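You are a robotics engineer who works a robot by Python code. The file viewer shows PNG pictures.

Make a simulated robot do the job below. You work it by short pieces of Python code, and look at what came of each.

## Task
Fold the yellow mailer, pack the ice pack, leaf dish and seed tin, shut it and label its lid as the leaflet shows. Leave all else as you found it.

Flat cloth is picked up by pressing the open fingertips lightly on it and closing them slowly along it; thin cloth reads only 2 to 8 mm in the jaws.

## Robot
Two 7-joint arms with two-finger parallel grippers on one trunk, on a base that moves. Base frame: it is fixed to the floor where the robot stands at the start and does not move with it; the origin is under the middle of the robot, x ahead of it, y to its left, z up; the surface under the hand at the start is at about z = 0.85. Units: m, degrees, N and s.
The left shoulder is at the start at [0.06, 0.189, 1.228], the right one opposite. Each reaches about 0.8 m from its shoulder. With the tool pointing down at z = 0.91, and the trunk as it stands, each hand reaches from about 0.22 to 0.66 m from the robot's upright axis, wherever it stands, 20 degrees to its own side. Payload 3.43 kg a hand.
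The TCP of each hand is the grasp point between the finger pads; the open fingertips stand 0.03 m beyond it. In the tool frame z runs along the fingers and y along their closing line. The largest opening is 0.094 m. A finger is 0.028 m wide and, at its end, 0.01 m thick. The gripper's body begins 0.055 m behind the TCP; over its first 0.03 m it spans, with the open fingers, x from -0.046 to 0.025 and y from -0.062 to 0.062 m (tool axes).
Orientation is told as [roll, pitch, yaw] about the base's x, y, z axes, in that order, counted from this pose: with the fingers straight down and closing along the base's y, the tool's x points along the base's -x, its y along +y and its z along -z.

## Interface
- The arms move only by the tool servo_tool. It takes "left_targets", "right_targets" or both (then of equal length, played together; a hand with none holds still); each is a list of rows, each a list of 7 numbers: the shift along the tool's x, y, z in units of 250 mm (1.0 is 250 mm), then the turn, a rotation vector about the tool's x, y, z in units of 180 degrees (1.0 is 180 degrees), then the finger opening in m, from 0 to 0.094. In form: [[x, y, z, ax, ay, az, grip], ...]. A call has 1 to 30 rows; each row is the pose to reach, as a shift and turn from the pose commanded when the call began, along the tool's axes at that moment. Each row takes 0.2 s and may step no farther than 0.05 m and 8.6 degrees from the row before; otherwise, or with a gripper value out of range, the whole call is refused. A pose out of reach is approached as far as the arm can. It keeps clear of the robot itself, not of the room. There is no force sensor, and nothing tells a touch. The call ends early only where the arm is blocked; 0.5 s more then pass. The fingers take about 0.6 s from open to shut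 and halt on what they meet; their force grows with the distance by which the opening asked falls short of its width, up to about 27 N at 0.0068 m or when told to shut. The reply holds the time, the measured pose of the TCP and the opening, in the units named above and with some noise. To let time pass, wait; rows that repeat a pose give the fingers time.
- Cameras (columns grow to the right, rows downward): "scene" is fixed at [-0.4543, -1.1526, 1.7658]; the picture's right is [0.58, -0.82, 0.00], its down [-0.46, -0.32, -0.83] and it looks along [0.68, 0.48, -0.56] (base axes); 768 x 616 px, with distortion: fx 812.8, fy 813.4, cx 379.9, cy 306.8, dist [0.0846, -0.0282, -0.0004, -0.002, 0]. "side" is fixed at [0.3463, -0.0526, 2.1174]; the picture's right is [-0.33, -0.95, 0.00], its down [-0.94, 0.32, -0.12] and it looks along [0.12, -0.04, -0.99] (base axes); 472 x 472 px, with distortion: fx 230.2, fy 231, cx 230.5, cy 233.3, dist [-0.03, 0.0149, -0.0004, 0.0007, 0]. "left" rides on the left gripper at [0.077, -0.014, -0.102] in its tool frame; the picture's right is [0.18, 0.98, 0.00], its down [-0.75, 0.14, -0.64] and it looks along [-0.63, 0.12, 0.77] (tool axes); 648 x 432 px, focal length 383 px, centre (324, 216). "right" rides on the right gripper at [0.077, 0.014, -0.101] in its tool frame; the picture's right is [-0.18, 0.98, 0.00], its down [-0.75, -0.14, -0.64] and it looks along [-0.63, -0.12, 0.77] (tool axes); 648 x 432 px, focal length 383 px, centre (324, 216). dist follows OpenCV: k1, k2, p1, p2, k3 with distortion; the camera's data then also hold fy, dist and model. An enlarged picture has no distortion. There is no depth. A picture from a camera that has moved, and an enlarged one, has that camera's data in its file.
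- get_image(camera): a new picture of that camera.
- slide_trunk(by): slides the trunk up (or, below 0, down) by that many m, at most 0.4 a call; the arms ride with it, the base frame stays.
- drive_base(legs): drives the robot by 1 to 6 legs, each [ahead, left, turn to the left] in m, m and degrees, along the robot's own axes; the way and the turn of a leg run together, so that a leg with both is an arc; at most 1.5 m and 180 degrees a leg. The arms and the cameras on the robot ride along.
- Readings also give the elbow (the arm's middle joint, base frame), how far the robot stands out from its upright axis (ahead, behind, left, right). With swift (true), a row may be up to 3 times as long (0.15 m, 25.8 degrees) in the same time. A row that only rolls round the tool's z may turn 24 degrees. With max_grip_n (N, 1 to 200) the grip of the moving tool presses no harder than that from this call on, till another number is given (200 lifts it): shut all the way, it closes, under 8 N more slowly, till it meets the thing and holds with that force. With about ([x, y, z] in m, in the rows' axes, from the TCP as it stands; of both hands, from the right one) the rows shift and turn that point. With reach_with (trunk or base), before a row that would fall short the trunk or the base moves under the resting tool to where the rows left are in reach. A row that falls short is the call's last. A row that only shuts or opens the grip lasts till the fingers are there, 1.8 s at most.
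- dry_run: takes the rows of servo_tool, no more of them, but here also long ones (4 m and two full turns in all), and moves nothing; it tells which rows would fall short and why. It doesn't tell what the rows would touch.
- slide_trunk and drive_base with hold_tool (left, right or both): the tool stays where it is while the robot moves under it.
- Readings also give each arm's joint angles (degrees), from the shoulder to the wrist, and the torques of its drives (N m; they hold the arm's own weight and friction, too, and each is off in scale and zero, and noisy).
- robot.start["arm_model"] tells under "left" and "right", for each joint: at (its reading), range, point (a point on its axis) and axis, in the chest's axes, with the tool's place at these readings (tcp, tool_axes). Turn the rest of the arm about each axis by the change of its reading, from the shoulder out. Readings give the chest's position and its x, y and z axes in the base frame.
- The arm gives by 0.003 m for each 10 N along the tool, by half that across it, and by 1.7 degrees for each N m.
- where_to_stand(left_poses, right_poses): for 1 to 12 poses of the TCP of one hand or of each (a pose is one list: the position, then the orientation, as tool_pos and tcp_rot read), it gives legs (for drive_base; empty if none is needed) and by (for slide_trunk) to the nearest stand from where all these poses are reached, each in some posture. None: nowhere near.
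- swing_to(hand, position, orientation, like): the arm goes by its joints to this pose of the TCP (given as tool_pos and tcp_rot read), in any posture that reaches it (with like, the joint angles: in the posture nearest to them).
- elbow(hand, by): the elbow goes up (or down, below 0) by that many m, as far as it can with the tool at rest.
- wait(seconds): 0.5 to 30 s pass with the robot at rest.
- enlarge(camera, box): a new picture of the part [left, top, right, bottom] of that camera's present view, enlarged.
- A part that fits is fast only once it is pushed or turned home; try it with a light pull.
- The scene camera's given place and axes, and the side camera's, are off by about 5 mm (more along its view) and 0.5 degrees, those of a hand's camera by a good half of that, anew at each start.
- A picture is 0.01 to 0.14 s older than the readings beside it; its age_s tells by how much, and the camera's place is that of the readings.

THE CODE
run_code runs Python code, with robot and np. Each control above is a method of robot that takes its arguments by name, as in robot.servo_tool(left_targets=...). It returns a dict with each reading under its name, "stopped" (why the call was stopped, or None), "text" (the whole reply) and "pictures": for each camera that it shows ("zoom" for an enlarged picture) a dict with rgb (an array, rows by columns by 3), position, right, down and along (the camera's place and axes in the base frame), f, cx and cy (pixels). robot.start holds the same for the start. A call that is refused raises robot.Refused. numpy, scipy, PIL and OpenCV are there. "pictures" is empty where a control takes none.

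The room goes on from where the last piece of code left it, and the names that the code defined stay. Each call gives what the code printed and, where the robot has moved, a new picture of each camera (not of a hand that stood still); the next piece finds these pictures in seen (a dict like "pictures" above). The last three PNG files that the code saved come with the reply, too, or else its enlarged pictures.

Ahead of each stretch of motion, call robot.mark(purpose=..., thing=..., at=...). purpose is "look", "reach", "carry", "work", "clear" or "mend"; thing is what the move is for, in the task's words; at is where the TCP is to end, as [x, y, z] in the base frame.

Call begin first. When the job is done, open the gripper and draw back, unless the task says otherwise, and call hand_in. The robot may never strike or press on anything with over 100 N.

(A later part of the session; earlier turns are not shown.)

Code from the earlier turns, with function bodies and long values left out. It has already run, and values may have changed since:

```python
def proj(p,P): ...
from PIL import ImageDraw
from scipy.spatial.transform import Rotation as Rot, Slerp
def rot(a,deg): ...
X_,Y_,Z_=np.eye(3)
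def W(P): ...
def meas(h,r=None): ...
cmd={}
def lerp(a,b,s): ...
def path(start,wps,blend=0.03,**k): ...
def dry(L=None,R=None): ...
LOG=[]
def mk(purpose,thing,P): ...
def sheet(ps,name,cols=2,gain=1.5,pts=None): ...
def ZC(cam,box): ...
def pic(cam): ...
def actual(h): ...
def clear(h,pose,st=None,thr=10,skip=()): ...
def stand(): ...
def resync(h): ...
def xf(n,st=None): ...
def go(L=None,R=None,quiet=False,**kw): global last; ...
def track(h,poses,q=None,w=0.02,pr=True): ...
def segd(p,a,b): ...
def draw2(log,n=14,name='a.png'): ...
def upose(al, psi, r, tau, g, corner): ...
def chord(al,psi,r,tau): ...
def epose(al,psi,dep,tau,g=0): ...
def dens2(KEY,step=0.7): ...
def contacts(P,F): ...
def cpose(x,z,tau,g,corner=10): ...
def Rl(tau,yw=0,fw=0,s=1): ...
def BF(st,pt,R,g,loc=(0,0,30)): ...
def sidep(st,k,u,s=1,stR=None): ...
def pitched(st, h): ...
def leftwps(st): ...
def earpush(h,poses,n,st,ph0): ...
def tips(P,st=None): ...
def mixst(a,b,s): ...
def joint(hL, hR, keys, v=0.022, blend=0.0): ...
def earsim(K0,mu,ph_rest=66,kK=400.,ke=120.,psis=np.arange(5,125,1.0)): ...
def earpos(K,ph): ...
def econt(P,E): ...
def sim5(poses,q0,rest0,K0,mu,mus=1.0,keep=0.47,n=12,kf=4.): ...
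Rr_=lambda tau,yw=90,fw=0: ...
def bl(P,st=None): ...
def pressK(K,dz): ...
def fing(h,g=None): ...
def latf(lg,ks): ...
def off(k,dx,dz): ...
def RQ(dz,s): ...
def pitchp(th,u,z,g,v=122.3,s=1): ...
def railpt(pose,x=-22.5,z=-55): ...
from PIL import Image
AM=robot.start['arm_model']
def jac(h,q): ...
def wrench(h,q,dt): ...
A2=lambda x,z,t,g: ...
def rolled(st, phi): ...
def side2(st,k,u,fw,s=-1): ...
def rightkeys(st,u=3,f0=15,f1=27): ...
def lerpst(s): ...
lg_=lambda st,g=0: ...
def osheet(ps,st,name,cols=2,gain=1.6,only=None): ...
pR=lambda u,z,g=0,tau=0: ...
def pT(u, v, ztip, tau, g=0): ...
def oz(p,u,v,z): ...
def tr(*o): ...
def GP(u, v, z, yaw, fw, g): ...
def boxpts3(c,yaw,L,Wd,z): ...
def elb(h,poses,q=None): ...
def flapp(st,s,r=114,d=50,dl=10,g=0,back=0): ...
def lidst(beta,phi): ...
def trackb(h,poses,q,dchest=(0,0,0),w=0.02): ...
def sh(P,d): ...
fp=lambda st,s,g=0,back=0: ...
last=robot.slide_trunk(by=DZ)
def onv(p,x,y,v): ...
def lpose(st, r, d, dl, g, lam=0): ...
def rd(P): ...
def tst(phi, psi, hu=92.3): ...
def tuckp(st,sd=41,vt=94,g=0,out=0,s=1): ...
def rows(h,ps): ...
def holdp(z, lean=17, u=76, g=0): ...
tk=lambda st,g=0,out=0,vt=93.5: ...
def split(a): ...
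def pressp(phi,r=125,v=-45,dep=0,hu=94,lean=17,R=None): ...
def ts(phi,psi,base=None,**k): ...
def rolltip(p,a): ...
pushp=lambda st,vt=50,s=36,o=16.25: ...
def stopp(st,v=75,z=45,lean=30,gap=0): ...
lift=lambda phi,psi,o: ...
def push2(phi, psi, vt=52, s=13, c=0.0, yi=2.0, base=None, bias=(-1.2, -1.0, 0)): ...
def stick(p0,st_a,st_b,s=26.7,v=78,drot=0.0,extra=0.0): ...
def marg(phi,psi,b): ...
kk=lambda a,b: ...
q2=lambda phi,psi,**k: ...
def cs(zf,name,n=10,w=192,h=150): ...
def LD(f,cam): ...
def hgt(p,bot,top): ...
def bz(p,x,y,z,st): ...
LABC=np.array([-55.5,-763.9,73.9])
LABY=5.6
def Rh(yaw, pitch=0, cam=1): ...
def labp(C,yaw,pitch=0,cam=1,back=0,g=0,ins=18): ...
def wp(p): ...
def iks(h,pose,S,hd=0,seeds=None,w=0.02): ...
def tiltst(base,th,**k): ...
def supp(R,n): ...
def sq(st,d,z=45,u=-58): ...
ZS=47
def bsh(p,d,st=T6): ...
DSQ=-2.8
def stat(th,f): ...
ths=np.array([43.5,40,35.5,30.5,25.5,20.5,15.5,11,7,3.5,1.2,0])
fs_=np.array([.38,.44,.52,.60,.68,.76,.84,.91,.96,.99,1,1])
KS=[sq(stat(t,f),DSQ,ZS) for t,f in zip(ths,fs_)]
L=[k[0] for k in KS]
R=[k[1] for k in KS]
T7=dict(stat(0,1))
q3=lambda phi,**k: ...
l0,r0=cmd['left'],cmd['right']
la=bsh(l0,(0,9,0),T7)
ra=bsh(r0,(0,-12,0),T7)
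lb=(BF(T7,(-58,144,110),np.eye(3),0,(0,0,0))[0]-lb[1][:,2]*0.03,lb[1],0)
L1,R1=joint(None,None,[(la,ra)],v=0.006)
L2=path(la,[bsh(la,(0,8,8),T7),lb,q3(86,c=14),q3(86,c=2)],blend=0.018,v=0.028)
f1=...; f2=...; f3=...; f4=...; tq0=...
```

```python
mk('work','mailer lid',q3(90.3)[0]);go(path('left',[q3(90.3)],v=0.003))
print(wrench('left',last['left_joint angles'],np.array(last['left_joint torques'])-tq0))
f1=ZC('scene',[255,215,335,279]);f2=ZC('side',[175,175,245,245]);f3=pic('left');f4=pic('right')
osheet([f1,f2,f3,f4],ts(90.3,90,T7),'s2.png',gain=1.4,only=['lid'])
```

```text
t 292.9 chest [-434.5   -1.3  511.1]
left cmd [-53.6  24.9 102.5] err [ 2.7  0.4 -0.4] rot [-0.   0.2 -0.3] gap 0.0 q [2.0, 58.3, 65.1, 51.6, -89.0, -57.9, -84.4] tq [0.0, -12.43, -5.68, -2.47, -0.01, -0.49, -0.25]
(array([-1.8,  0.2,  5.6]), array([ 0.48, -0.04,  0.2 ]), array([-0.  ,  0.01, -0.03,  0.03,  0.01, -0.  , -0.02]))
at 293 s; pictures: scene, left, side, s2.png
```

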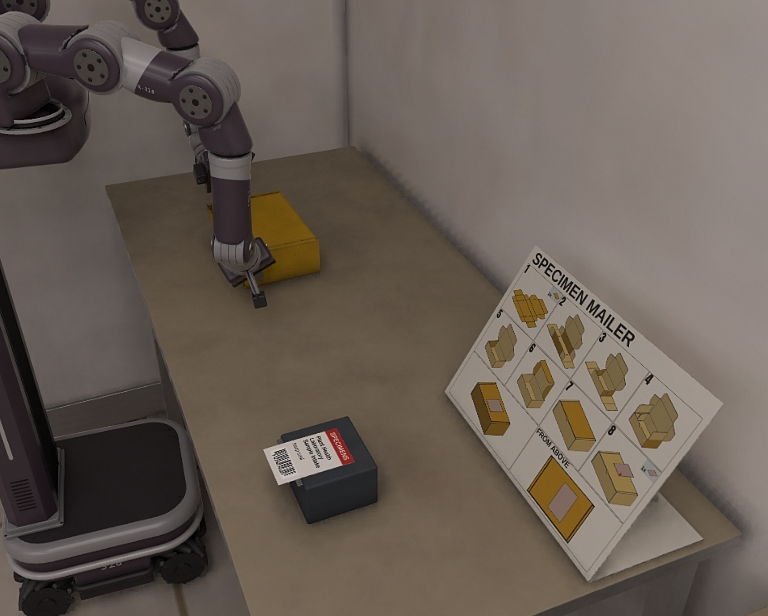

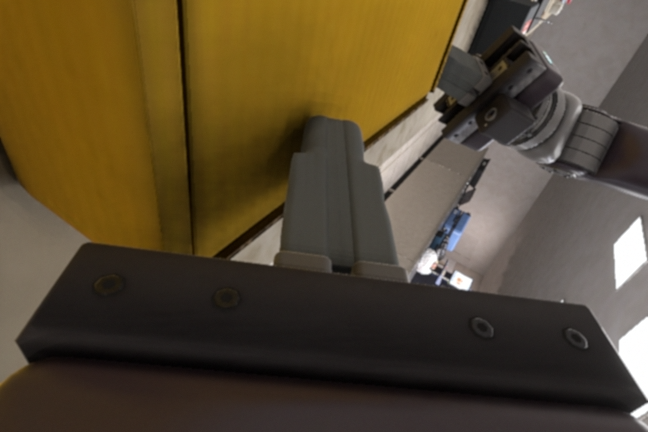

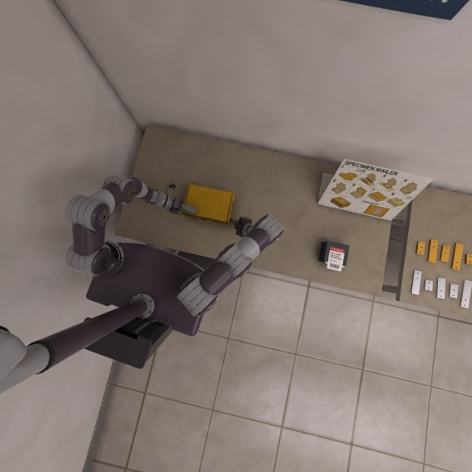

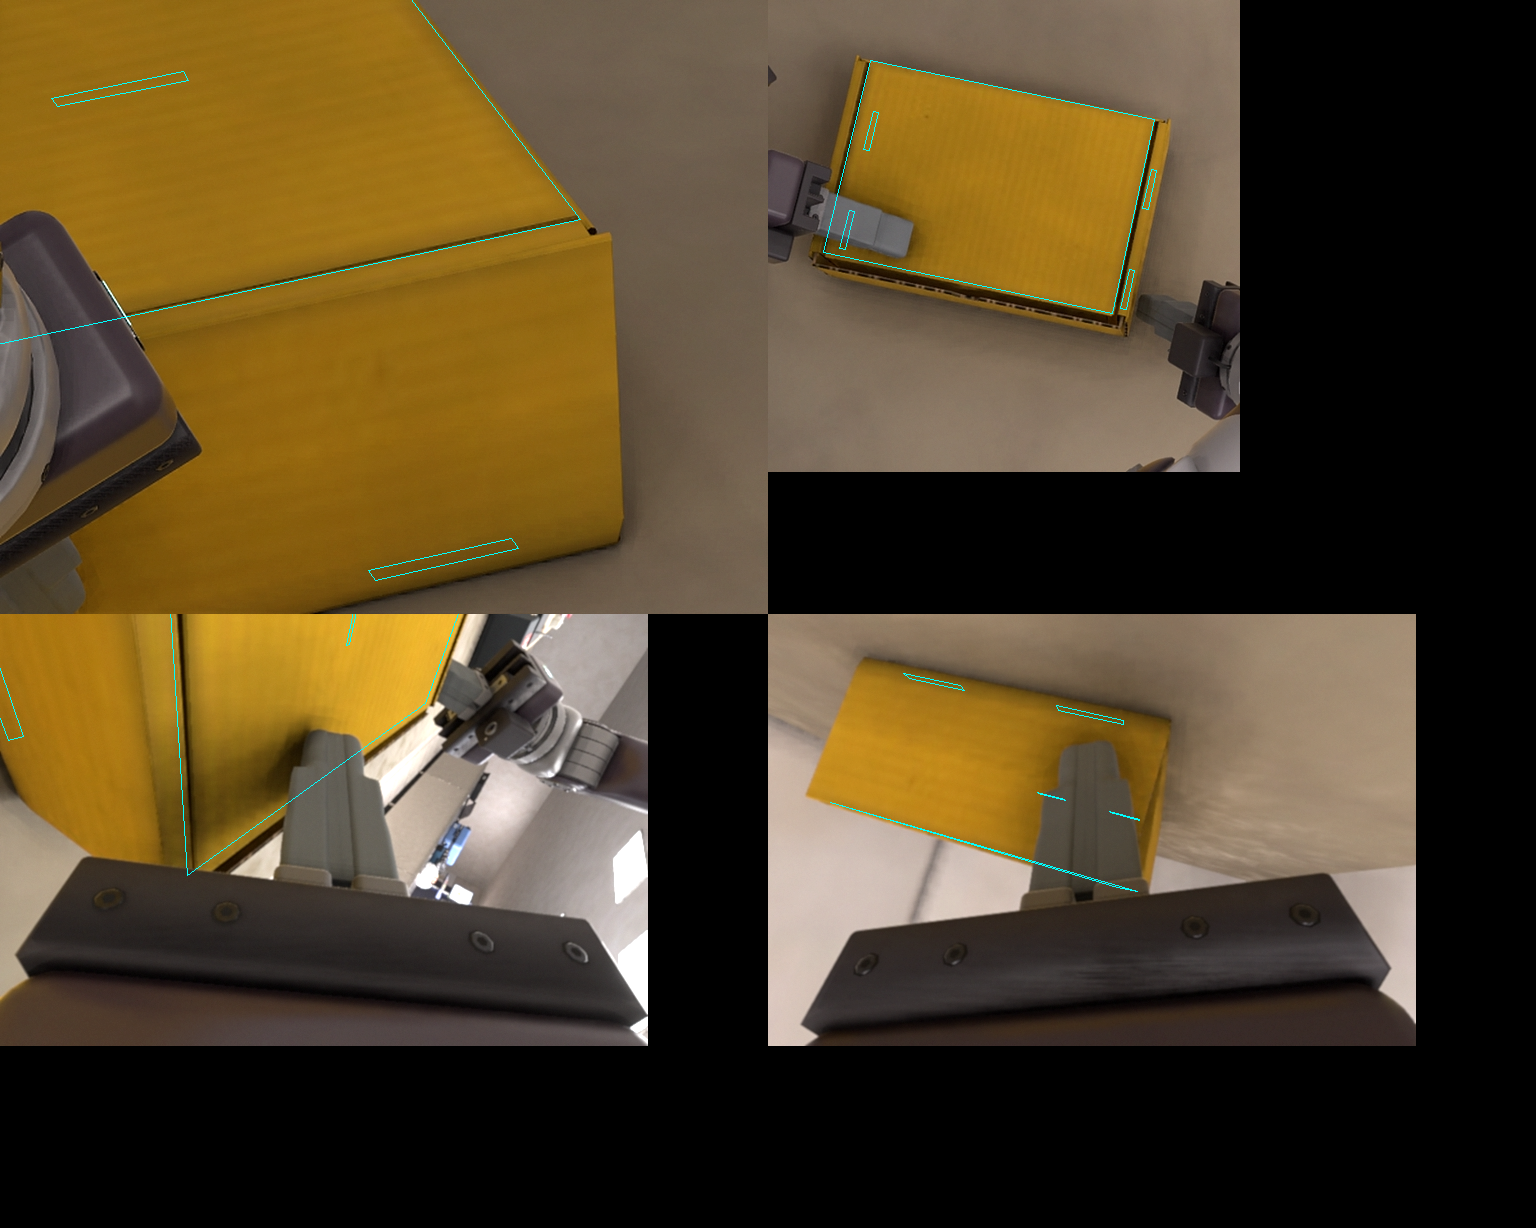

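```python
mk('work','mailer lid',q3(92.2)[0]);go(path('left',[q3(92.2)],v=0.003))
print(wrench('left',last['left_joint angles'],np.array(last['left_joint torques'])-tq0))
f1=ZC('scene',[255,215,335,279]);f2=ZC('side',[175,175,245,245]);f3=pic('left');f4=pic('right')
osheet([f1,f2,f3,f4],ts(92,89,T7),'s2.png',gain=1.4,only=['lid'])
print(last['text'])
```

```text
t 293.9 chest [-436.2   -2.1  511.7]
left cmd [-54.3  24.8  97.9] err [3.9 1.3 0.5] rot [-0.2  0.3 -0.2] gap 0.0 q [2.0, 59.0, 65.8, 50.5, -87.6, -58.0, -87.1] tq [0.06, -9.56, -3.5, -0.94, -0.34, 1.06, -0.23]
(array([ 0.9, -0.6, 11. ]), array([-0.04, -0.06, -0.01]), array([-0.  ,  0.06, -0.16,  0.16,  0.04, -0.  , -0.07]))
t: 293.9
left_tool_pos: [0.6747, 0.0517, 0.9484]
left_tcp_rot: [58.2, 1.9, 148.8]
left_finger_gap: 0.0
left_joint angles: [2.0, 59.0, 65.8, 50.5, -87.6, -58.0, -87.1]
left_joint torques: [0.06, -9.56, -3.5, -0.94, -0.34, 1.06, -0.23]
left_elbow: [0.7172, 0.2377, 1.325]
right_tool_pos: [0.5415, -0.148, 0.9075]
right_tcp_rot: [-29.9, -36.0, 76.9]
right_finger_gap: 0.0
right_joint angles: [29.1, 88.2, 4.2, 91.7, -94.9, -45.0, -40.2]
right_joint torques: [-0.04, -13.65, -6.67, 0.04, -0.36, -0.81, 0.09]
right_elbow: [0.4135, -0.2108, 1.3249]
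left joints allow a turn about the tool's z of: [100.0, -270.0]
trunk travel left (down, up): [-0.931, 0.059]
robot x, y, heading: [0.3523, 0.2643, -37.3]
stands out: [0.477, 0.251, 0.255, 0.415]
chest position: [0.351, 0.2636, 1.3617]
chest axes: [[0.7964, -0.6048, -0.0012], [0.6048, 0.7964, 0.0009], [0.0004, -0.0014, 1.0]]
at 294 s; pictures: scene, left, side, s2.png
```

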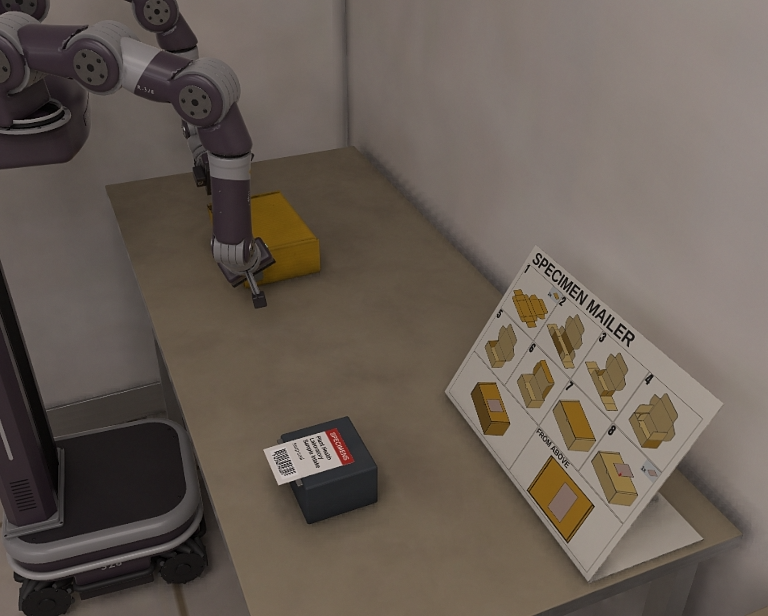

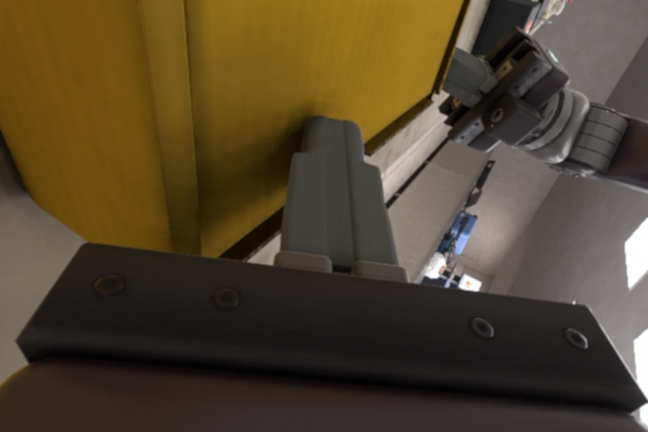

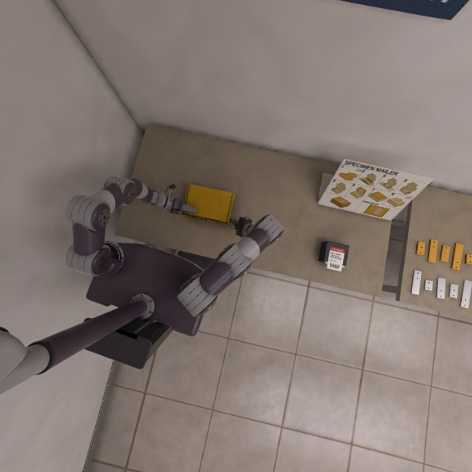

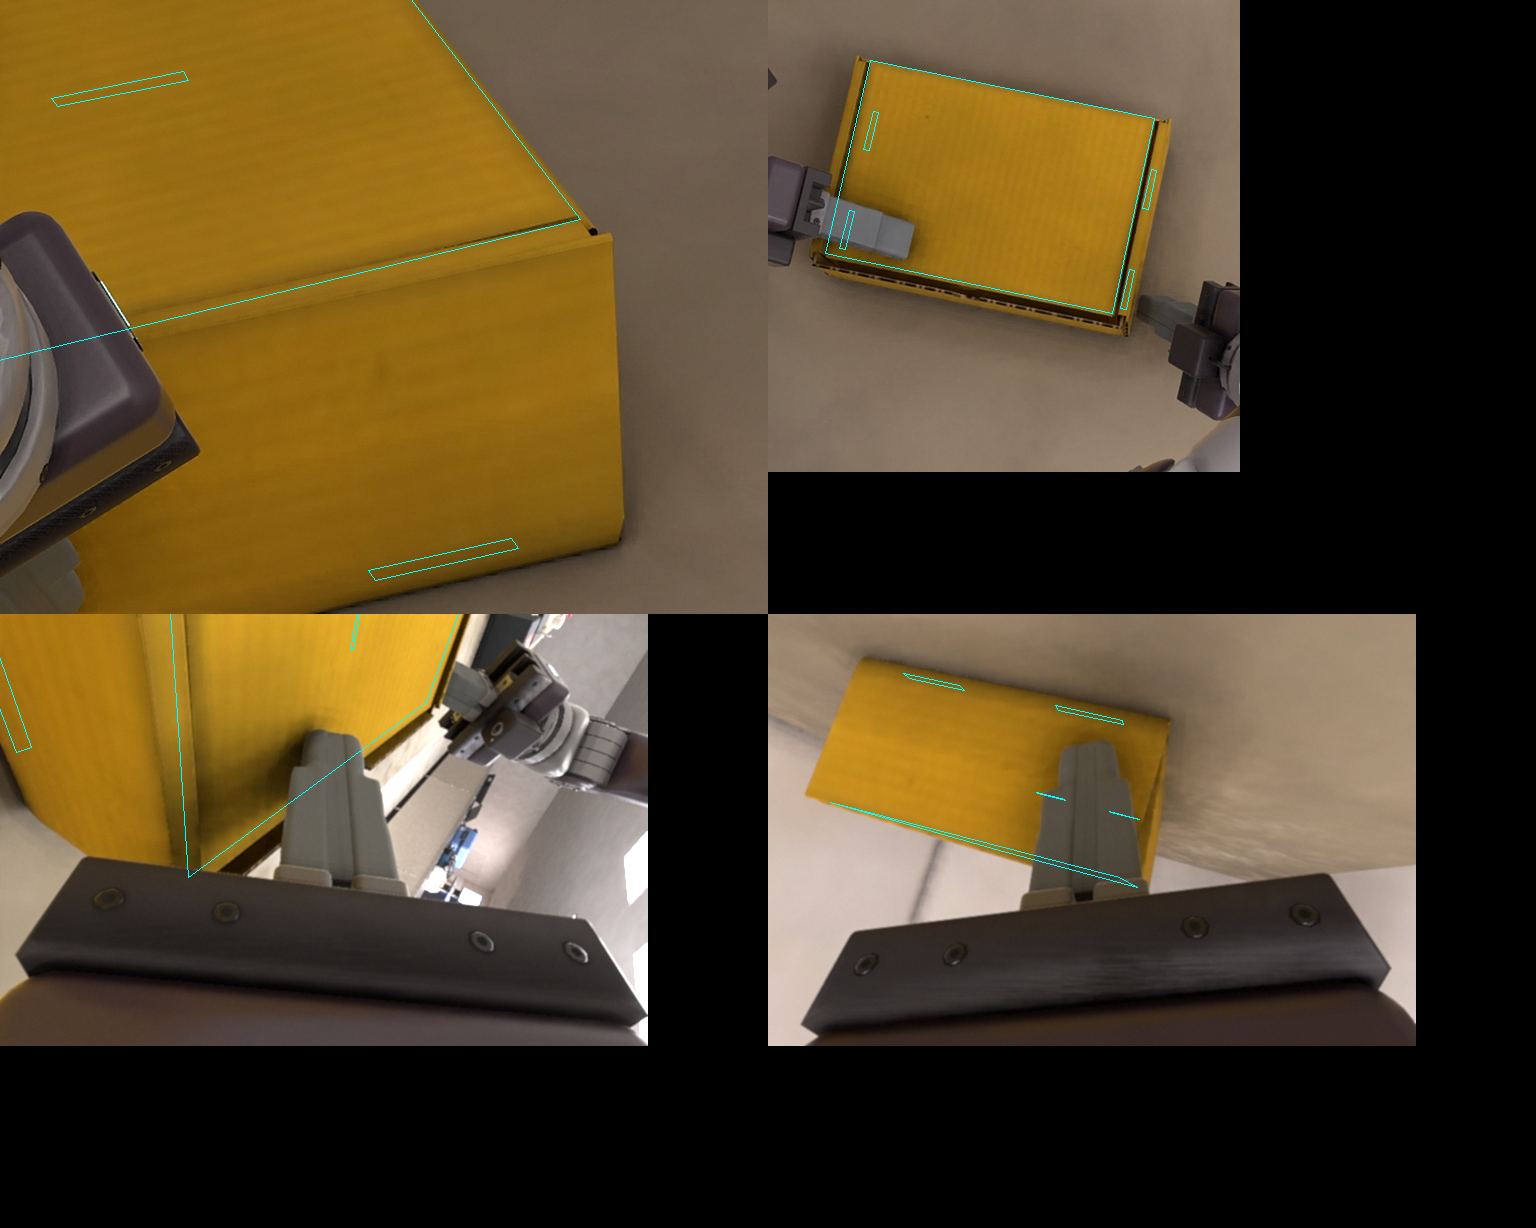

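```python
TB=ts(91.5,89,T7)
CL_=xf('floor',TB)[1]*1000+rot(Z_,TB['yaw'])@np.array([0,-19.5,0]);CL_[2]=92;print(CL_)
def rpath(cam=-1,bow=40):
    a=labp(LABC,LABY,0,cam,45);b=labp(LABC,LABY,0,cam);c=sh(b,(0,0,45));e=labp(CL_,TB['yaw'],7,cam);d=sh(e,(0,0,35));f=labp(CL_,TB['yaw'],7,cam,45)
    mids=[sh(lerp(c,d,s),(bow*np.sin(np.pi*s),0,0)) for s in (0.2,0.35,0.5,0.65,0.8)]
    return [a,b,c]+mids+[d,e,f]
def lp(u,v,z,tilt=40,yaw=0,st=None):
    st=TB if st is None else st
    R=rot(Z_,yaw)@rot(X_,tilt)@np.c_[[1,0,0.],[0,0,1.],[0,-1.,0]];return BF(st,(u,v,z),R,0,supp(R,np.array([0,0,-1.])))
def trk(h,poses,S,q0,hd=0):
    out=[];q=q0
    for p in poses:
        q,e,pts=iks(h,p,S,hd,[q]);out.append((q,e,pts))
    return out
lo,hi=np.array(AM['right']['range']).T
for S in [(u,v,z) for u in (-435,-520,-580,-620) for v in (-200,-250) for z in (370,420)]:
    o=trk('right',rpath(),S,[55,100,-5,65,-65,-80,-65]);Q=np.array([x[0] for x in o]);E=max(x[1] for x in o)
    ol=trk('left',[lp(45,-45,79),lp(45,5,79),lp(-45,-45,77),lp(-45,5,77)],S,[20,60,50,50,-100,-60,-80]);Ql=np.array([x[0] for x in ol])
    print(S,'err',round(E,1),round(max(x[1] for x in ol),1),'j6',Q[:,5].min().round(),Q[:,5].max().round(),'j4',Q[:,3].min().round(),Q[:,3].max().round(),'j1',Q[:,0].min().round(),Q[:,0].max().round(),'j3',Q[:,2].min().round(),'L',Ql[0].round())
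```

```text
[ 15.6736 -64.8785  92.    ]
Traceback (most recent call last):
  File "code245", line 17, in <module>
    o=trk('right',rpath(),S,[55,100,-5,65,-65,-80,-65]);Q=np.array([x[0] for x in o]);E=max(x[1] for x in o)
                  ~~~~~^^
  File "code245", line 4, in rpath
    a=labp(LABC,LABY,0,cam,45);b=labp(LABC,LABY,0,cam);c=sh(b,(0,0,45));e=labp(CL_,TB['yaw'],7,cam);d=sh(e,(0,0,35));f=labp(CL_,TB['yaw'],7,cam,45)
                                                         ~~^^^^^^^^^^^^
  File "code172", line 2, in sh
    def sh(P,d): return [(p[0]+np.array(d),p[1],p[2]) for p in P]
                          ~^^^
TypeError: 'float' object is not subscriptable
at 294 s; pictures: none, as the robot has not moved
```

```python
def s1_(p,d): return (p[0]+np.array(d)/1000,p[1],p[2])
def rpath(cam=-1,bow=40):
    a=labp(LABC,LABY,0,cam,45);b=labp(LABC,LABY,0,cam);c=s1_(b,(0,0,45));e=labp(CL_,TB['yaw'],7,cam);d=s1_(e,(0,0,35));f=labp(CL_,TB['yaw'],7,cam,45)
    mids=[s1_(lerp(c,d,s),(bow*np.sin(np.pi*s),0,0)) for s in (0.2,0.35,0.5,0.65,0.8)]
    return [a,b,c]+mids+[d,e,f]
for S in [(u,v,z) for u in (-435,-520,-580,-620) for v in (-200,-250) for z in (370,420)]:
    o=trk('right',rpath(),S,[55,100,-5,65,-65,-80,-65]);Q=np.array([x[0] for x in o]);E=max(x[1] for x in o)
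    ol=trk('left',[lp(45,-45,79),lp(45,5,79),lp(-45,-45,77),lp(-45,5,77)],S,[20,60,50,50,-100,-60,-80]);Ql=np.array([x[0] for x in ol])
    print(S,'err',round(E,1),round(max(x[1] for x in ol),1),'j6',Q[:,5].min().round(),Q[:,5].max().round(),'j4',Q[:,3].min().round(),Q[:,3].max().round(),'j1',Q[:,0].min().round(),Q[:,0].max().round(),'j3',Q[:,2].min().round(),'L',Ql[0].round())
```

```text
(-435, -200, 370) err 0.1 0.0 j6 -114.0 -82.0 j4 75.0 120.0 j1 -75.0 89.0 j3 -1.0 L [  13.   44.   44.   63. -117.  -59.  -56.]
(-435, -200, 420) err 0.1 0.0 j6 -114.0 -82.0 j4 66.0 111.0 j1 -75.0 89.0 j3 -2.0 L [  13.   53.   44.   57. -116.  -58.  -58.]
(-435, -250, 370) err 0.1 0.0 j6 -114.0 -77.0 j4 60.0 123.0 j1 -77.0 89.0 j3 4.0 L [  19.   47.   43.   59. -123.  -63.  -55.]
(-435, -250, 420) err 0.1 0.0 j6 -114.0 -78.0 j4 50.0 113.0 j1 -77.0 89.0 j3 3.0 L [  19.   56.   42.   53. -122.  -61.  -57.]
(-520, -200, 370) err 0.0 0.0 j6 -112.0 -81.0 j4 74.0 119.0 j1 -61.0 78.0 j3 -3.0 L [  11.   63.   29.   43. -123.  -66.  -39.]
(-520, -200, 420) err 0.0 0.0 j6 -112.0 -82.0 j4 62.0 110.0 j1 -61.0 78.0 j3 -5.0 L [  11.   73.   26.   38. -123.  -65.  -41.]
(-520, -250, 370) err 0.0 0.0 j6 -114.0 -76.0 j4 84.0 117.0 j1 -64.0 76.0 j3 2.0 L [  16.   67.   26.   39. -127.  -71.  -39.]
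(-520, -250, 420) err 0.0 0.0 j6 -114.0 -76.0 j4 74.0 108.0 j1 -64.0 76.0 j3 1.0 L [  16.   77.   22.   34. -127.  -70.  -40.]
(-580, -200, 370) err 0.0 0.7 j6 -101.0 -75.0 j4 67.0 112.0 j1 -52.0 70.0 j3 -5.0 L [  10.   92.    1.   23. -128.  -76.  -22.]
(-580, -200, 420) err 0.0 10.0 j6 -101.0 -76.0 j4 53.0 103.0 j1 -52.0 70.0 j3 -7.0 L [  10.  108.  -12.   20. -128.  -75.  -22.]
(-580, -250, 370) err 0.0 10.7 j6 -102.0 -71.0 j4 79.0 113.0 j1 -57.0 67.0 j3 -3.0 L [  15.  103.  -12.   20. -130.  -82.  -21.]
(-580, -250, 420) err 0.0 19.8 j6 -103.0 -70.0 j4 68.0 104.0 j1 -57.0 67.0 j3 -4.0 L [  15.  108.  -12.   20. -129.  -77.  -24.]
(-620, -200, 370) err 0.0 27.1 j6 -93.0 -71.0 j4 61.0 106.0 j1 -48.0 65.0 j3 -7.0 L [   9.  103.  -12.   20. -128.  -74.  -17.]
(-620, -200, 420) err 0.0 36.0 j6 -94.0 -70.0 j4 44.0 97.0 j1 -48.0 65.0 j3 -10.0 L [   9.  107.  -12.   20. -127.  -70.  -21.]
(-620, -250, 370) err 0.0 36.5 j6 -94.0 -66.0 j4 72.0 107.0 j1 -52.0 62.0 j3 -5.0 L [  14.  102.  -12.   20. -129.  -77.  -20.]
(-620, -250, 420) err 0.0 45.2 j6 -95.0 -64.0 j4 60.0 98.0 j1 -52.0 62.0 j3 -7.0 L [  13.  107.  -12.   20. -129.  -72.  -23.]
at 294 s; pictures: none, as the robot has not moved
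```

```python
for S in [(u,v,510) for u in (-435,-480,-520,-550) for v in (-230,-270)]:
    o=trk('right',rpath(),S,[55,100,-5,65,-65,-80,-65]);Q=np.array([x[0] for x in o]);E=max(x[1] for x in o)
    ol=trk('left',[lp(u,v,78,48,25) for u,v in ((45,-45),(45,5),(-45,-45),(-45,5))],S,[20,60,50,50,-100,-60,-80]);Ql=np.array([x[0] for x in ol])
    print(S,'err',round(E,1),round(max(x[1] for x in ol),1),'j6',Q[:,5].min().round(),Q[:,5].max().round(),'pick',Q[1].round(),'place',Q[-2].round(),'L',Ql[0].round(),Ql[1].round())
```

```text
(-435, -230, 510) err 0.0 0.0 j6 -114.0 -78.0 pick [ 83. 123.  -6.  45. -88. -89. -72.] place [-69.  93.  34.  43.  64. -78. -99.] L [ 13.  57.  53.  56. -88. -39. -68.] [ 21.  59.  50.  56. -97. -41. -67.]
(-435, -270, 510) err 0.0 0.0 j6 -114.0 -75.0 pick [ 82. 117.  -1.  57. -87. -90. -83.] place [ -71.   99.   27.   35.   68.  -75. -108.] L [ 19.  59.  50.  55. -96. -41. -66.] [  26.   62.   46.   54. -104.  -43.  -64.]
(-480, -230, 510) err 0.0 0.0 j6 -114.0 -78.0 pick [ 76. 125.  -8.  41. -82. -87. -69.] place [-63. 102.  12.  56.  58. -78. -98.] L [ 12.  65.  43.  51. -96. -39. -57.] [  18.   67.   40.   50. -103.  -42.  -56.]
(-480, -270, 510) err 0.0 0.0 j6 -114.0 -73.0 pick [ 74. 118.  -2.  55. -80. -88. -81.] place [ -65.  107.    9.   45.   63.  -73. -107.] L [  17.   67.   41.   49. -102.  -42.  -55.] [  23.   70.   37.   48. -109.  -45.  -53.]
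(-520, -230, 510) err 0.0 0.0 j6 -110.0 -75.0 pick [ 70. 130. -10.  34. -77. -84. -64.] place [ -57.  110.   -2.   59.   53.  -75. -101.] L [  11.   73.   33.   45. -103.  -40.  -46.] [  17.   75.   31.   44. -109.  -43.  -45.]
(-520, -270, 510) err 0.0 0.0 j6 -111.0 -70.0 pick [ 68. 120.  -4.  51. -74. -86. -78.] place [ -60.  117.   -7.   47.   59.  -70. -110.] L [  16.   75.   31.   43. -109.  -43.  -44.] [  22.   78.   28.   41. -115.  -47.  -43.]
(-550, -230, 510) err 105.0 0.0 j6 -85.0 -57.0 pick [ 66. 137. -12.  20. -75. -79. -56.] place [ -54.  152.  -25.    3.   66.  -57. -135.] L [  10.   81.   25.   39. -110.  -42.  -36.] [  16.   83.   23.   38. -115.  -45.  -36.]
(-550, -270, 510) err 0.0 0.0 j6 -105.0 -65.0 pick [ 64. 122.  -5.  47. -70. -84. -75.] place [ -57.  122.  -10.   38.   58.  -65. -115.] L [  15.   84.   22.   37. -115.  -45.  -35.] [  20.   87.   19.   34. -120.  -49.  -34.]
at 294 s; pictures: none, as the robot has not moved
```

```python
DRV=np.array([-85,-262,0.])
pre=s1_(labp(LABC,LABY,0,-1,65,g=30),(0,0,42));preb=s1_(pre,-DRV)
r0=cmd['right'];m=lerp(r0,preb,0.12);m=(r0[0]+np.array([-4,-38,28])/1000,m[1],0)
Ra=path('right',[m,preb],blend=0.03,v=0.04,w=7.5)
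hovL=lp(20,75,135,48,25)
La=path('left',[s1_(cmd['left'],(0,4,22)),hovL],blend=0.015,v=0.02,w=6)
print(len(La),len(Ra))
for p in Ra[::2]: print(np.round(p[0]*1000),clear('right',p,TB,20))
for p in La: print(tips([p],TB),clear('left',p,TB,10))
track('right',Ra[::2]+[Ra[-1]]);track('left',La[::2]+[La[-1]])
print(iks('left',hovL,(-520,-262,510),0,[[20,60,50,50,-100,-60,-80]])[:2])
dry(La,Ra)
```

```text
7 12
[ -38. -231.   72.] []
[ -48. -286.   91.] []
[ -62. -341.   97.] []
[ -75. -395.  103.] []
[ -88. -450.  109.] []
[-101. -504.  115.] []
[(-59, 54, 94, 0)] ['f-/lid 9']
[(-48, 57, 109, 0)] []
[(-31, 60, 116, 0)] []
[(-15, 62, 123, 0)] []
[(1, 65, 130, 0)] []
[(17, 67, 138, 0)] []
[(23, 68, 140, 0)] []
[ 32  86   6  94 -92 -46 -47] 0.0
[ 44  82   9  97 -84 -51 -67] 0.0
[ 55  84  11  95 -82 -58 -79] 0.0
[ 65  88  10  89 -84 -67 -86] 0.0
[ 73  95   8  81 -86 -77 -88] 0.0
[ 78 104   4  68 -85 -87 -86] 0.0
[ 79 106   3  65 -84 -89 -85] 0.0
[  2  56  67  53 -87 -58 -87] 0.0
[  1  46  69  59 -80 -52 -84] 0.0
[ -3  39  69  63 -72 -43 -78] 0.0
[ -5  35  68  65 -66 -36 -74] 0.0
[ -5  35  68  65 -66 -36 -74] 0.0
(array([  29.667 ,   63.7825,   35.0483,   48.2656, -120.1235,  -50.5979,  -45.228 ]), np.float64(0.012807440245983594))
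dry 12 rows: every row is in reach
at 294 s; pictures: scene, side
```

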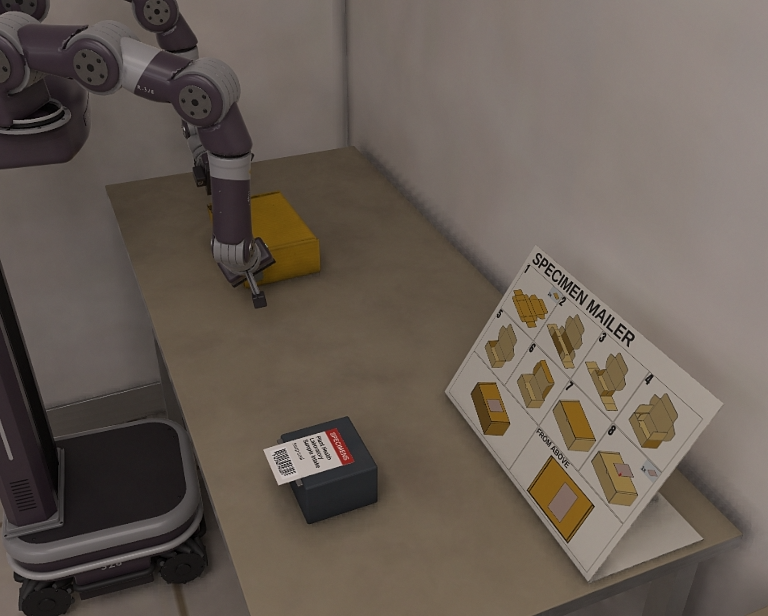

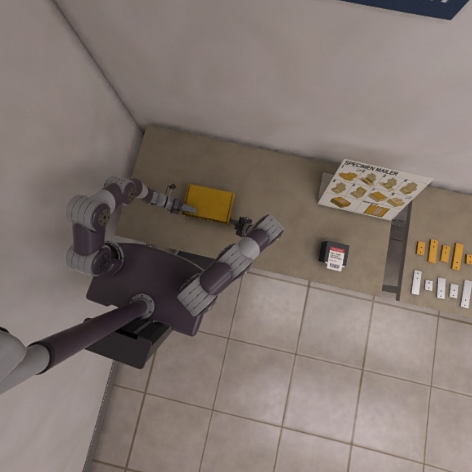

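```python
mk('reach','label',pre[0]);go(La,Ra)
f1=ZC('scene',[195,180,335,292]);f2=ZC('side',[175,175,245,245]);f3=ZC('scene',[225,225,285,273]);f4=pic('left')
sheet([f1,f2,f3,f4],'s1.png',gain=1.5)
```

```text
t 296.9 chest [-436.3   -2.8  511.5]
left cmd [ 18.3  42.2 162.1] err [ 2.7  0.5 -1.1] rot [-0.3 -0.1 -0.1] gap 0.0 q [-5.0, 35.1, 68.0, 65.2, -66.5, -36.3, -73.8] tq [-0.53, -13.8, -7.84, -2.78, 0.07, -0.7, -0.26]
right cmd [-103.4 -514.9  115.9] err [ 1.3  0.  -1.2] rot [ 0.2  0.2 -0.1] gap 0.0299 q [78.9, 104.2, 6.8, 63.6, -84.3, -89.2, -84.5] tq [0.57, -14.78, -6.36, -0.94, -0.01, -1.07, 0.02]
at 297 s; pictures: scene, right, left, side, s1.png
```

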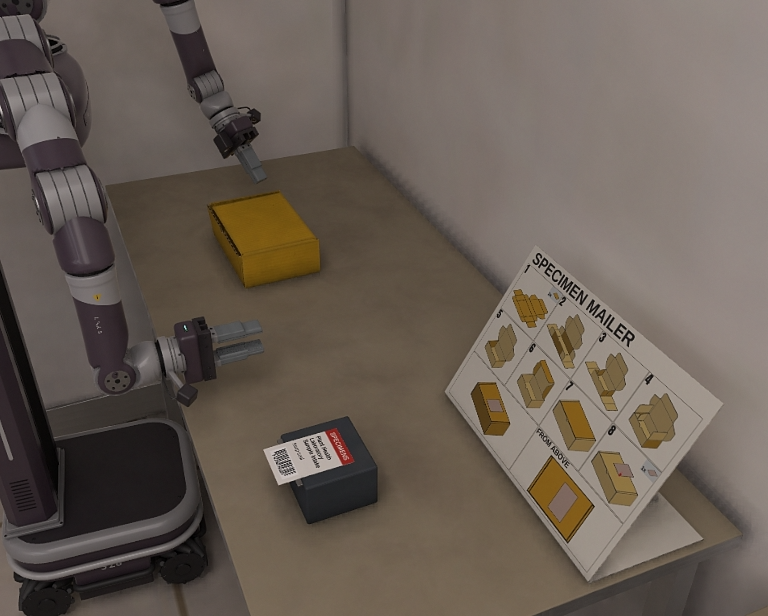

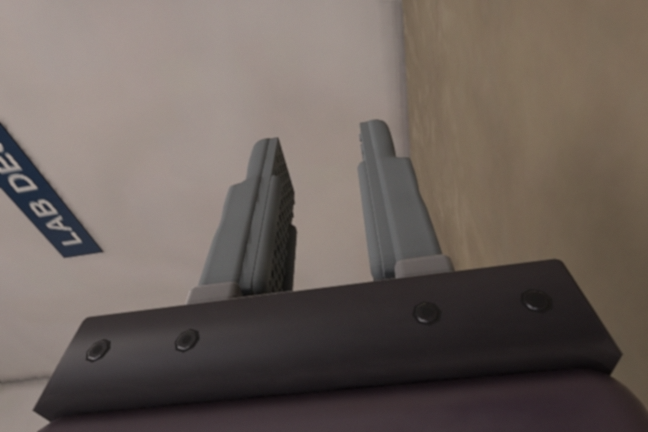

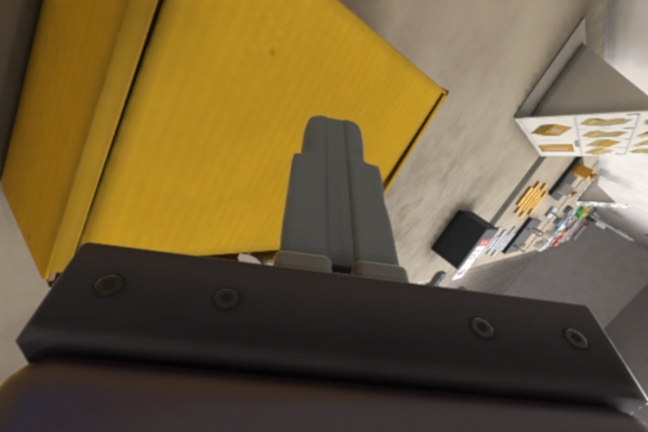

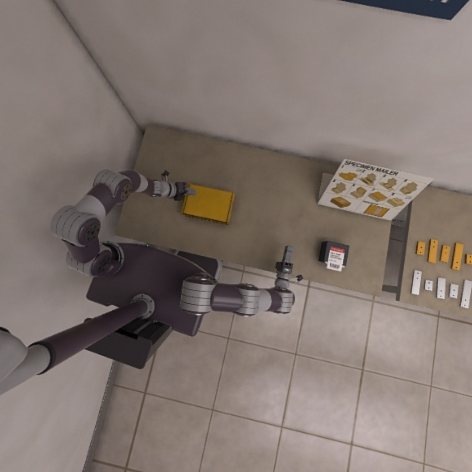

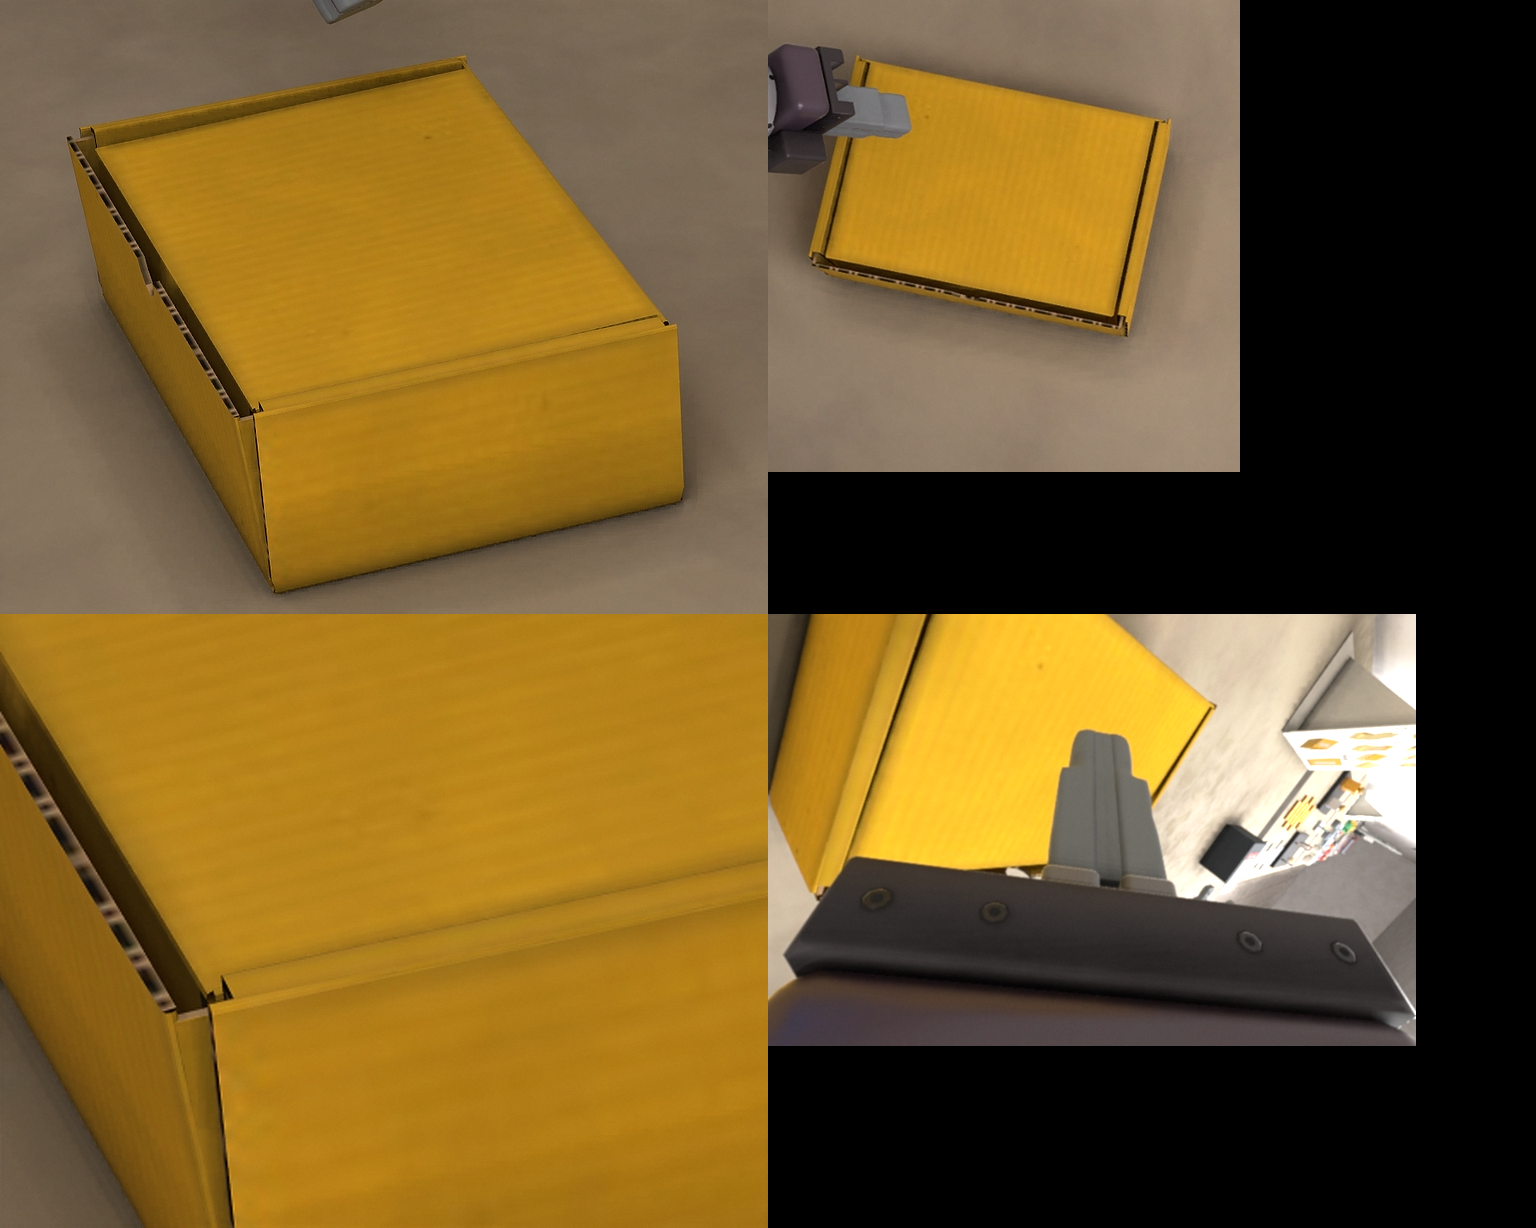

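```python
lidpics=(f1,f2,f3,f4)
mk('reach','label',pre[0])
last=robot.drive_base(legs=[[-0.085,-0.262,0]],hold_tool='left');LOG.append(last);print(last['text'])
print('chest',np.round(stand()*1000,1))
for h in ('left','right'):
    P,R=meas(h);print(h,np.round(P*1000,1),np.round(actual(h)*1000,1))
print(np.round(pre[0]*1000,1),np.round(cmd['left'][0]*1000,1))
f1=ZC('scene',[160,360,400,552]);f2=ZC('side',[300,225,370,295]);f4=pic('right')
sheet([f1,f2,f4],'s1.png',gain=1.4)
```

```text
t: 302.8
left_tool_pos: [0.7431, 0.0289, 1.0117]
left_tcp_rot: [42.1, 0.0, 174.3]
left_finger_gap: 0.0
left_joint angles: [29.6, 65.4, 31.7, 50.5, -119.6, -50.5, -46.1]
left_joint torques: [-0.25, -17.46, -9.54, -4.41, 0.29, -0.47, -0.19]
left_elbow: [0.5837, 0.1882, 1.3729]
right_tool_pos: [0.0838, -0.4982, 0.9652]
right_tcp_rot: [-89.7, -0.1, 58.4]
right_finger_gap: 0.0299
right_joint angles: [79.0, 104.1, 6.8, 63.7, -84.4, -89.2, -84.5]
right_joint torques: [0.14, -14.14, -6.75, -1.17, -0.04, -1.04, 0.03]
right_elbow: [-0.0659, -0.3369, 1.234]
trunk travel left (down, up): [-0.933, 0.057]
robot x, y, heading: [0.1293, 0.1155, -36.9]
stands out: [0.589, 0.264, 0.473, 0.629]
chest position: [0.1279, 0.1108, 1.3611]
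chest axes: [[0.7992, -0.6011, -0.001], [0.6011, 0.7992, 0.001], [0.0002, -0.0014, 1.0]]
chest [-520.6 -259.   511.1]
left [ 17.8  49.6 161.7] [ 17.2  49.2 162.2]
right [-185.8 -769.6  115.2] [-186.6 -769.5  115.7]
[-188.4 -776.9  115.9] [ 18.3  42.2 162.1]
at 303 s; pictures: scene, right, left, side, s1.png
```

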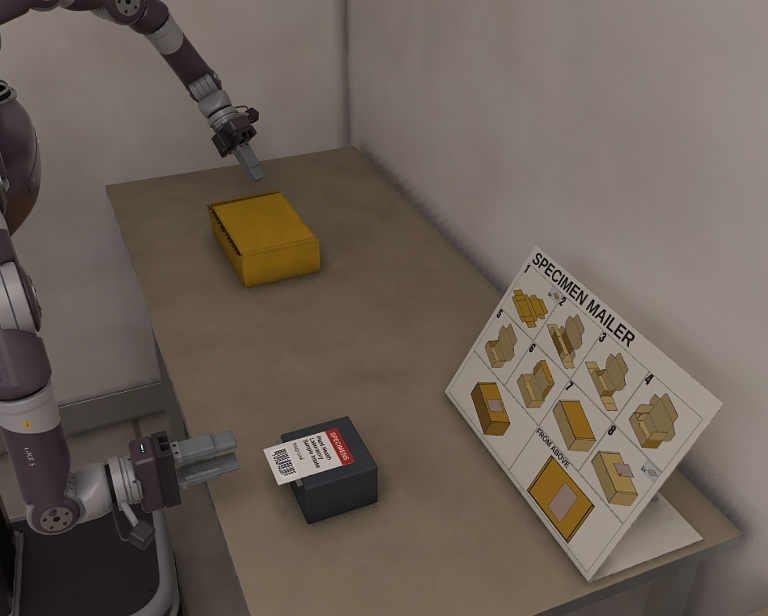

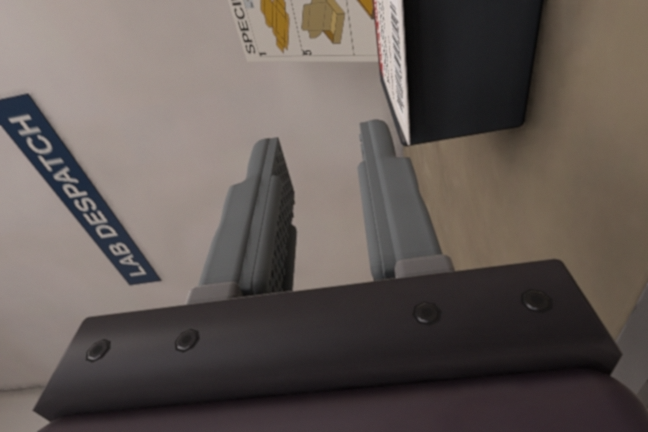

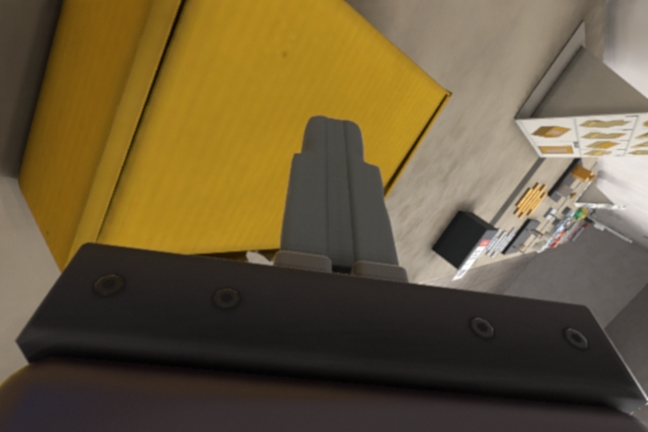

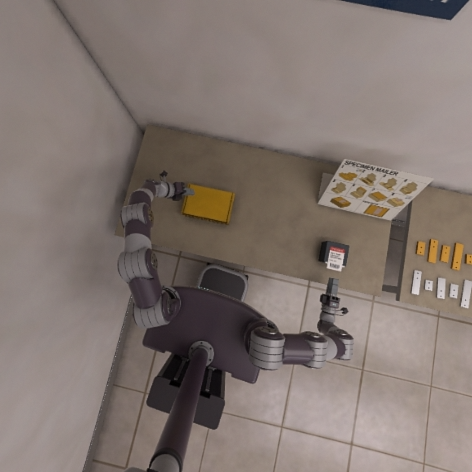

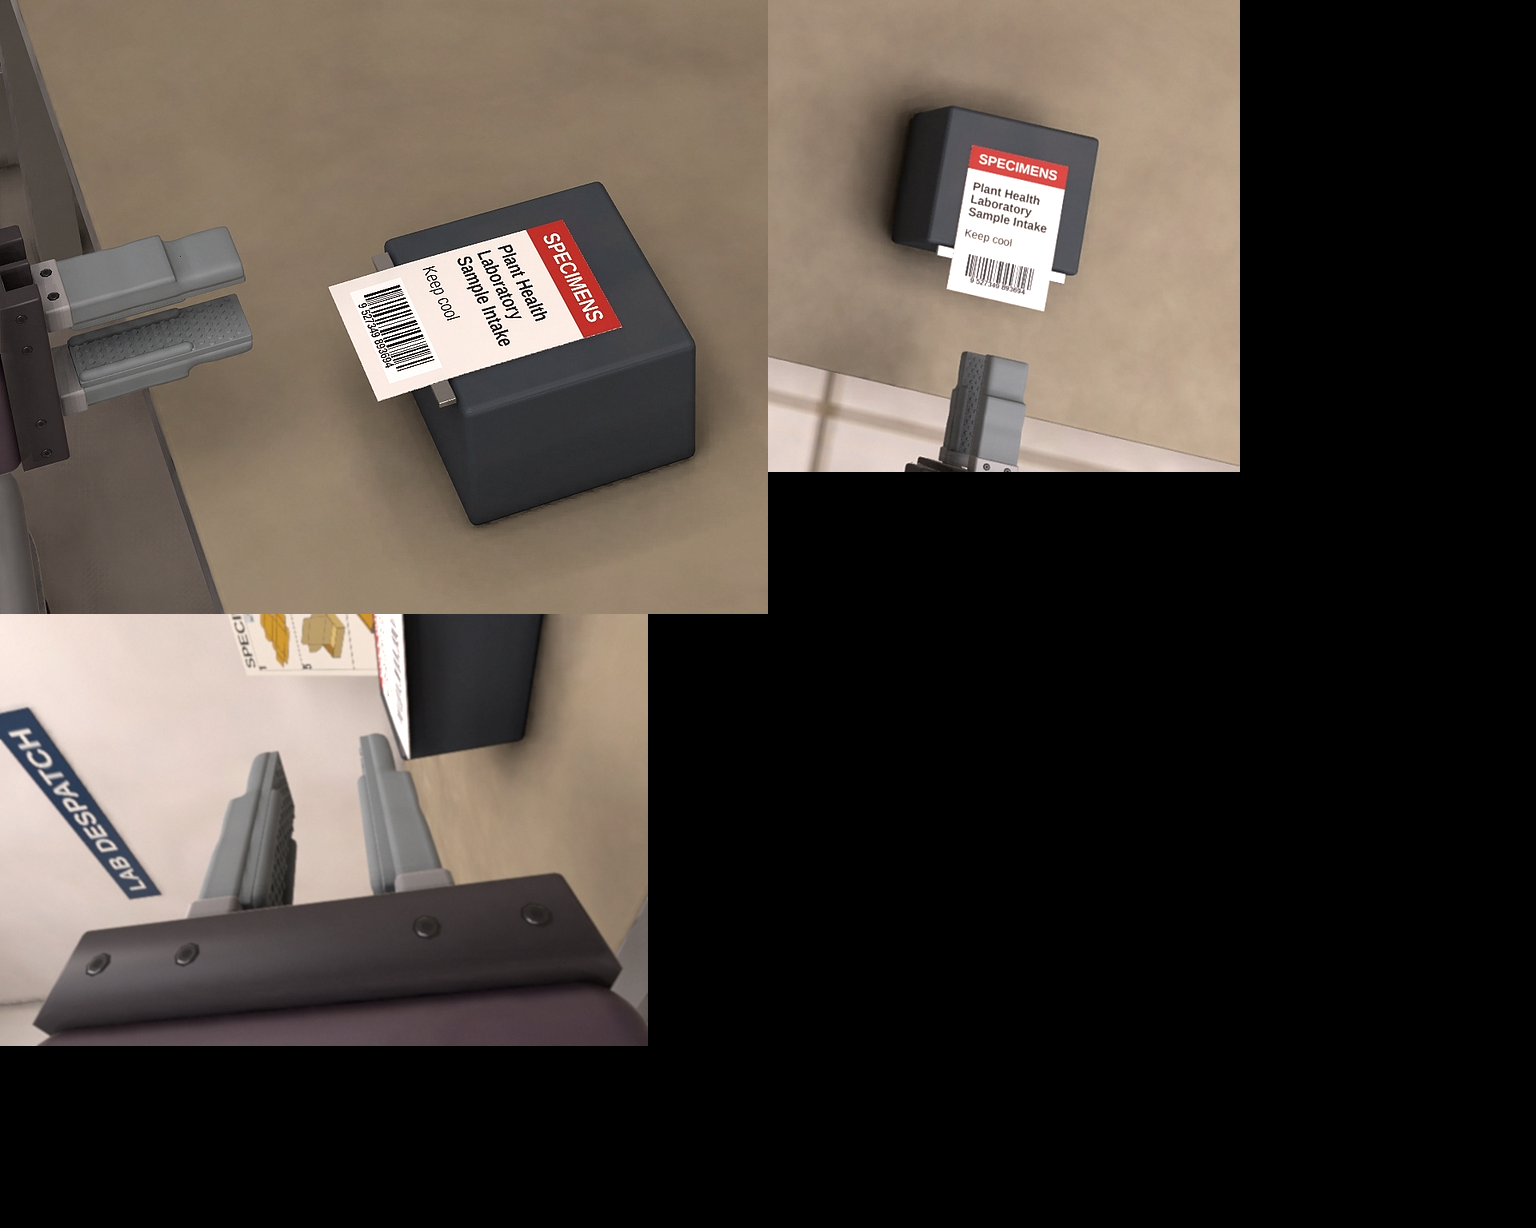

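```python
cmd['right']=(cmd['right'][0],cmd['right'][1],0.03)
resync('right');resync('left')
print(np.round(cmd['right'][0]*1000,1),np.round(np.degrees(Rot.from_matrix(cmd['right'][1]@pre[1].T).as_rotvec()),2))
def toolov(p,h,pose,im=None,gain=1.4):
    im=Image.fromarray(np.clip(p['rgb']*gain,0,255).astype(np.uint8)) if im is None else im;d=ImageDraw.Draw(im);P,R,g=pose;g=g*500
    for s in (1,-1):
        for y in (g,g+10):
            Q=P+np.array([(-14,s*y,5),(-14,s*y,30),(14,s*y,30),(14,s*y,5)])/1000@R.T;d.line([tuple(x) for x in proj(p,W(Q))],fill=(0,255,255))
    return im
def labov(p,C,yaw,im,pitch=0,col=(255,0,255)):
    Q=(np.array(C)+np.array([(-56.5,37.6,0),(-56.5,-37.6,0),(56.5,-37.6,0),(56.5,37.6,0),(-56.5,37.6,0)])@(rot(Z_,yaw)@rot(Y_,pitch)).T)/1000
    ImageDraw.Draw(im).line([tuple(x) for x in proj(p,W(Q))],fill=col);return im
def grid(ims,name,cols=2):
    w=max(i.width for i in ims);h=max(i.height for i in ims);S_=Image.new('RGB',(w*cols,h*int(np.ceil(len(ims)/cols))))
    for i,im in enumerate(ims):S_.paste(im,((i%cols)*w,(i//cols)*h))
    S_.save(name)
f1=ZC('scene',[190,410,310,506]);f2=ZC('side',[312,252,352,292]);f4=ZC('right',[300,0,540,160])
grid([labov(p,LABC,LABY,toolov(p,'right',cmd['right'])) for p in (f1,f2,f4)],'s1.png')
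```

```text
[-186.6 -769.5  115.7] [0.09 0.27 0.21]
at 303 s; pictures: s1.png
```

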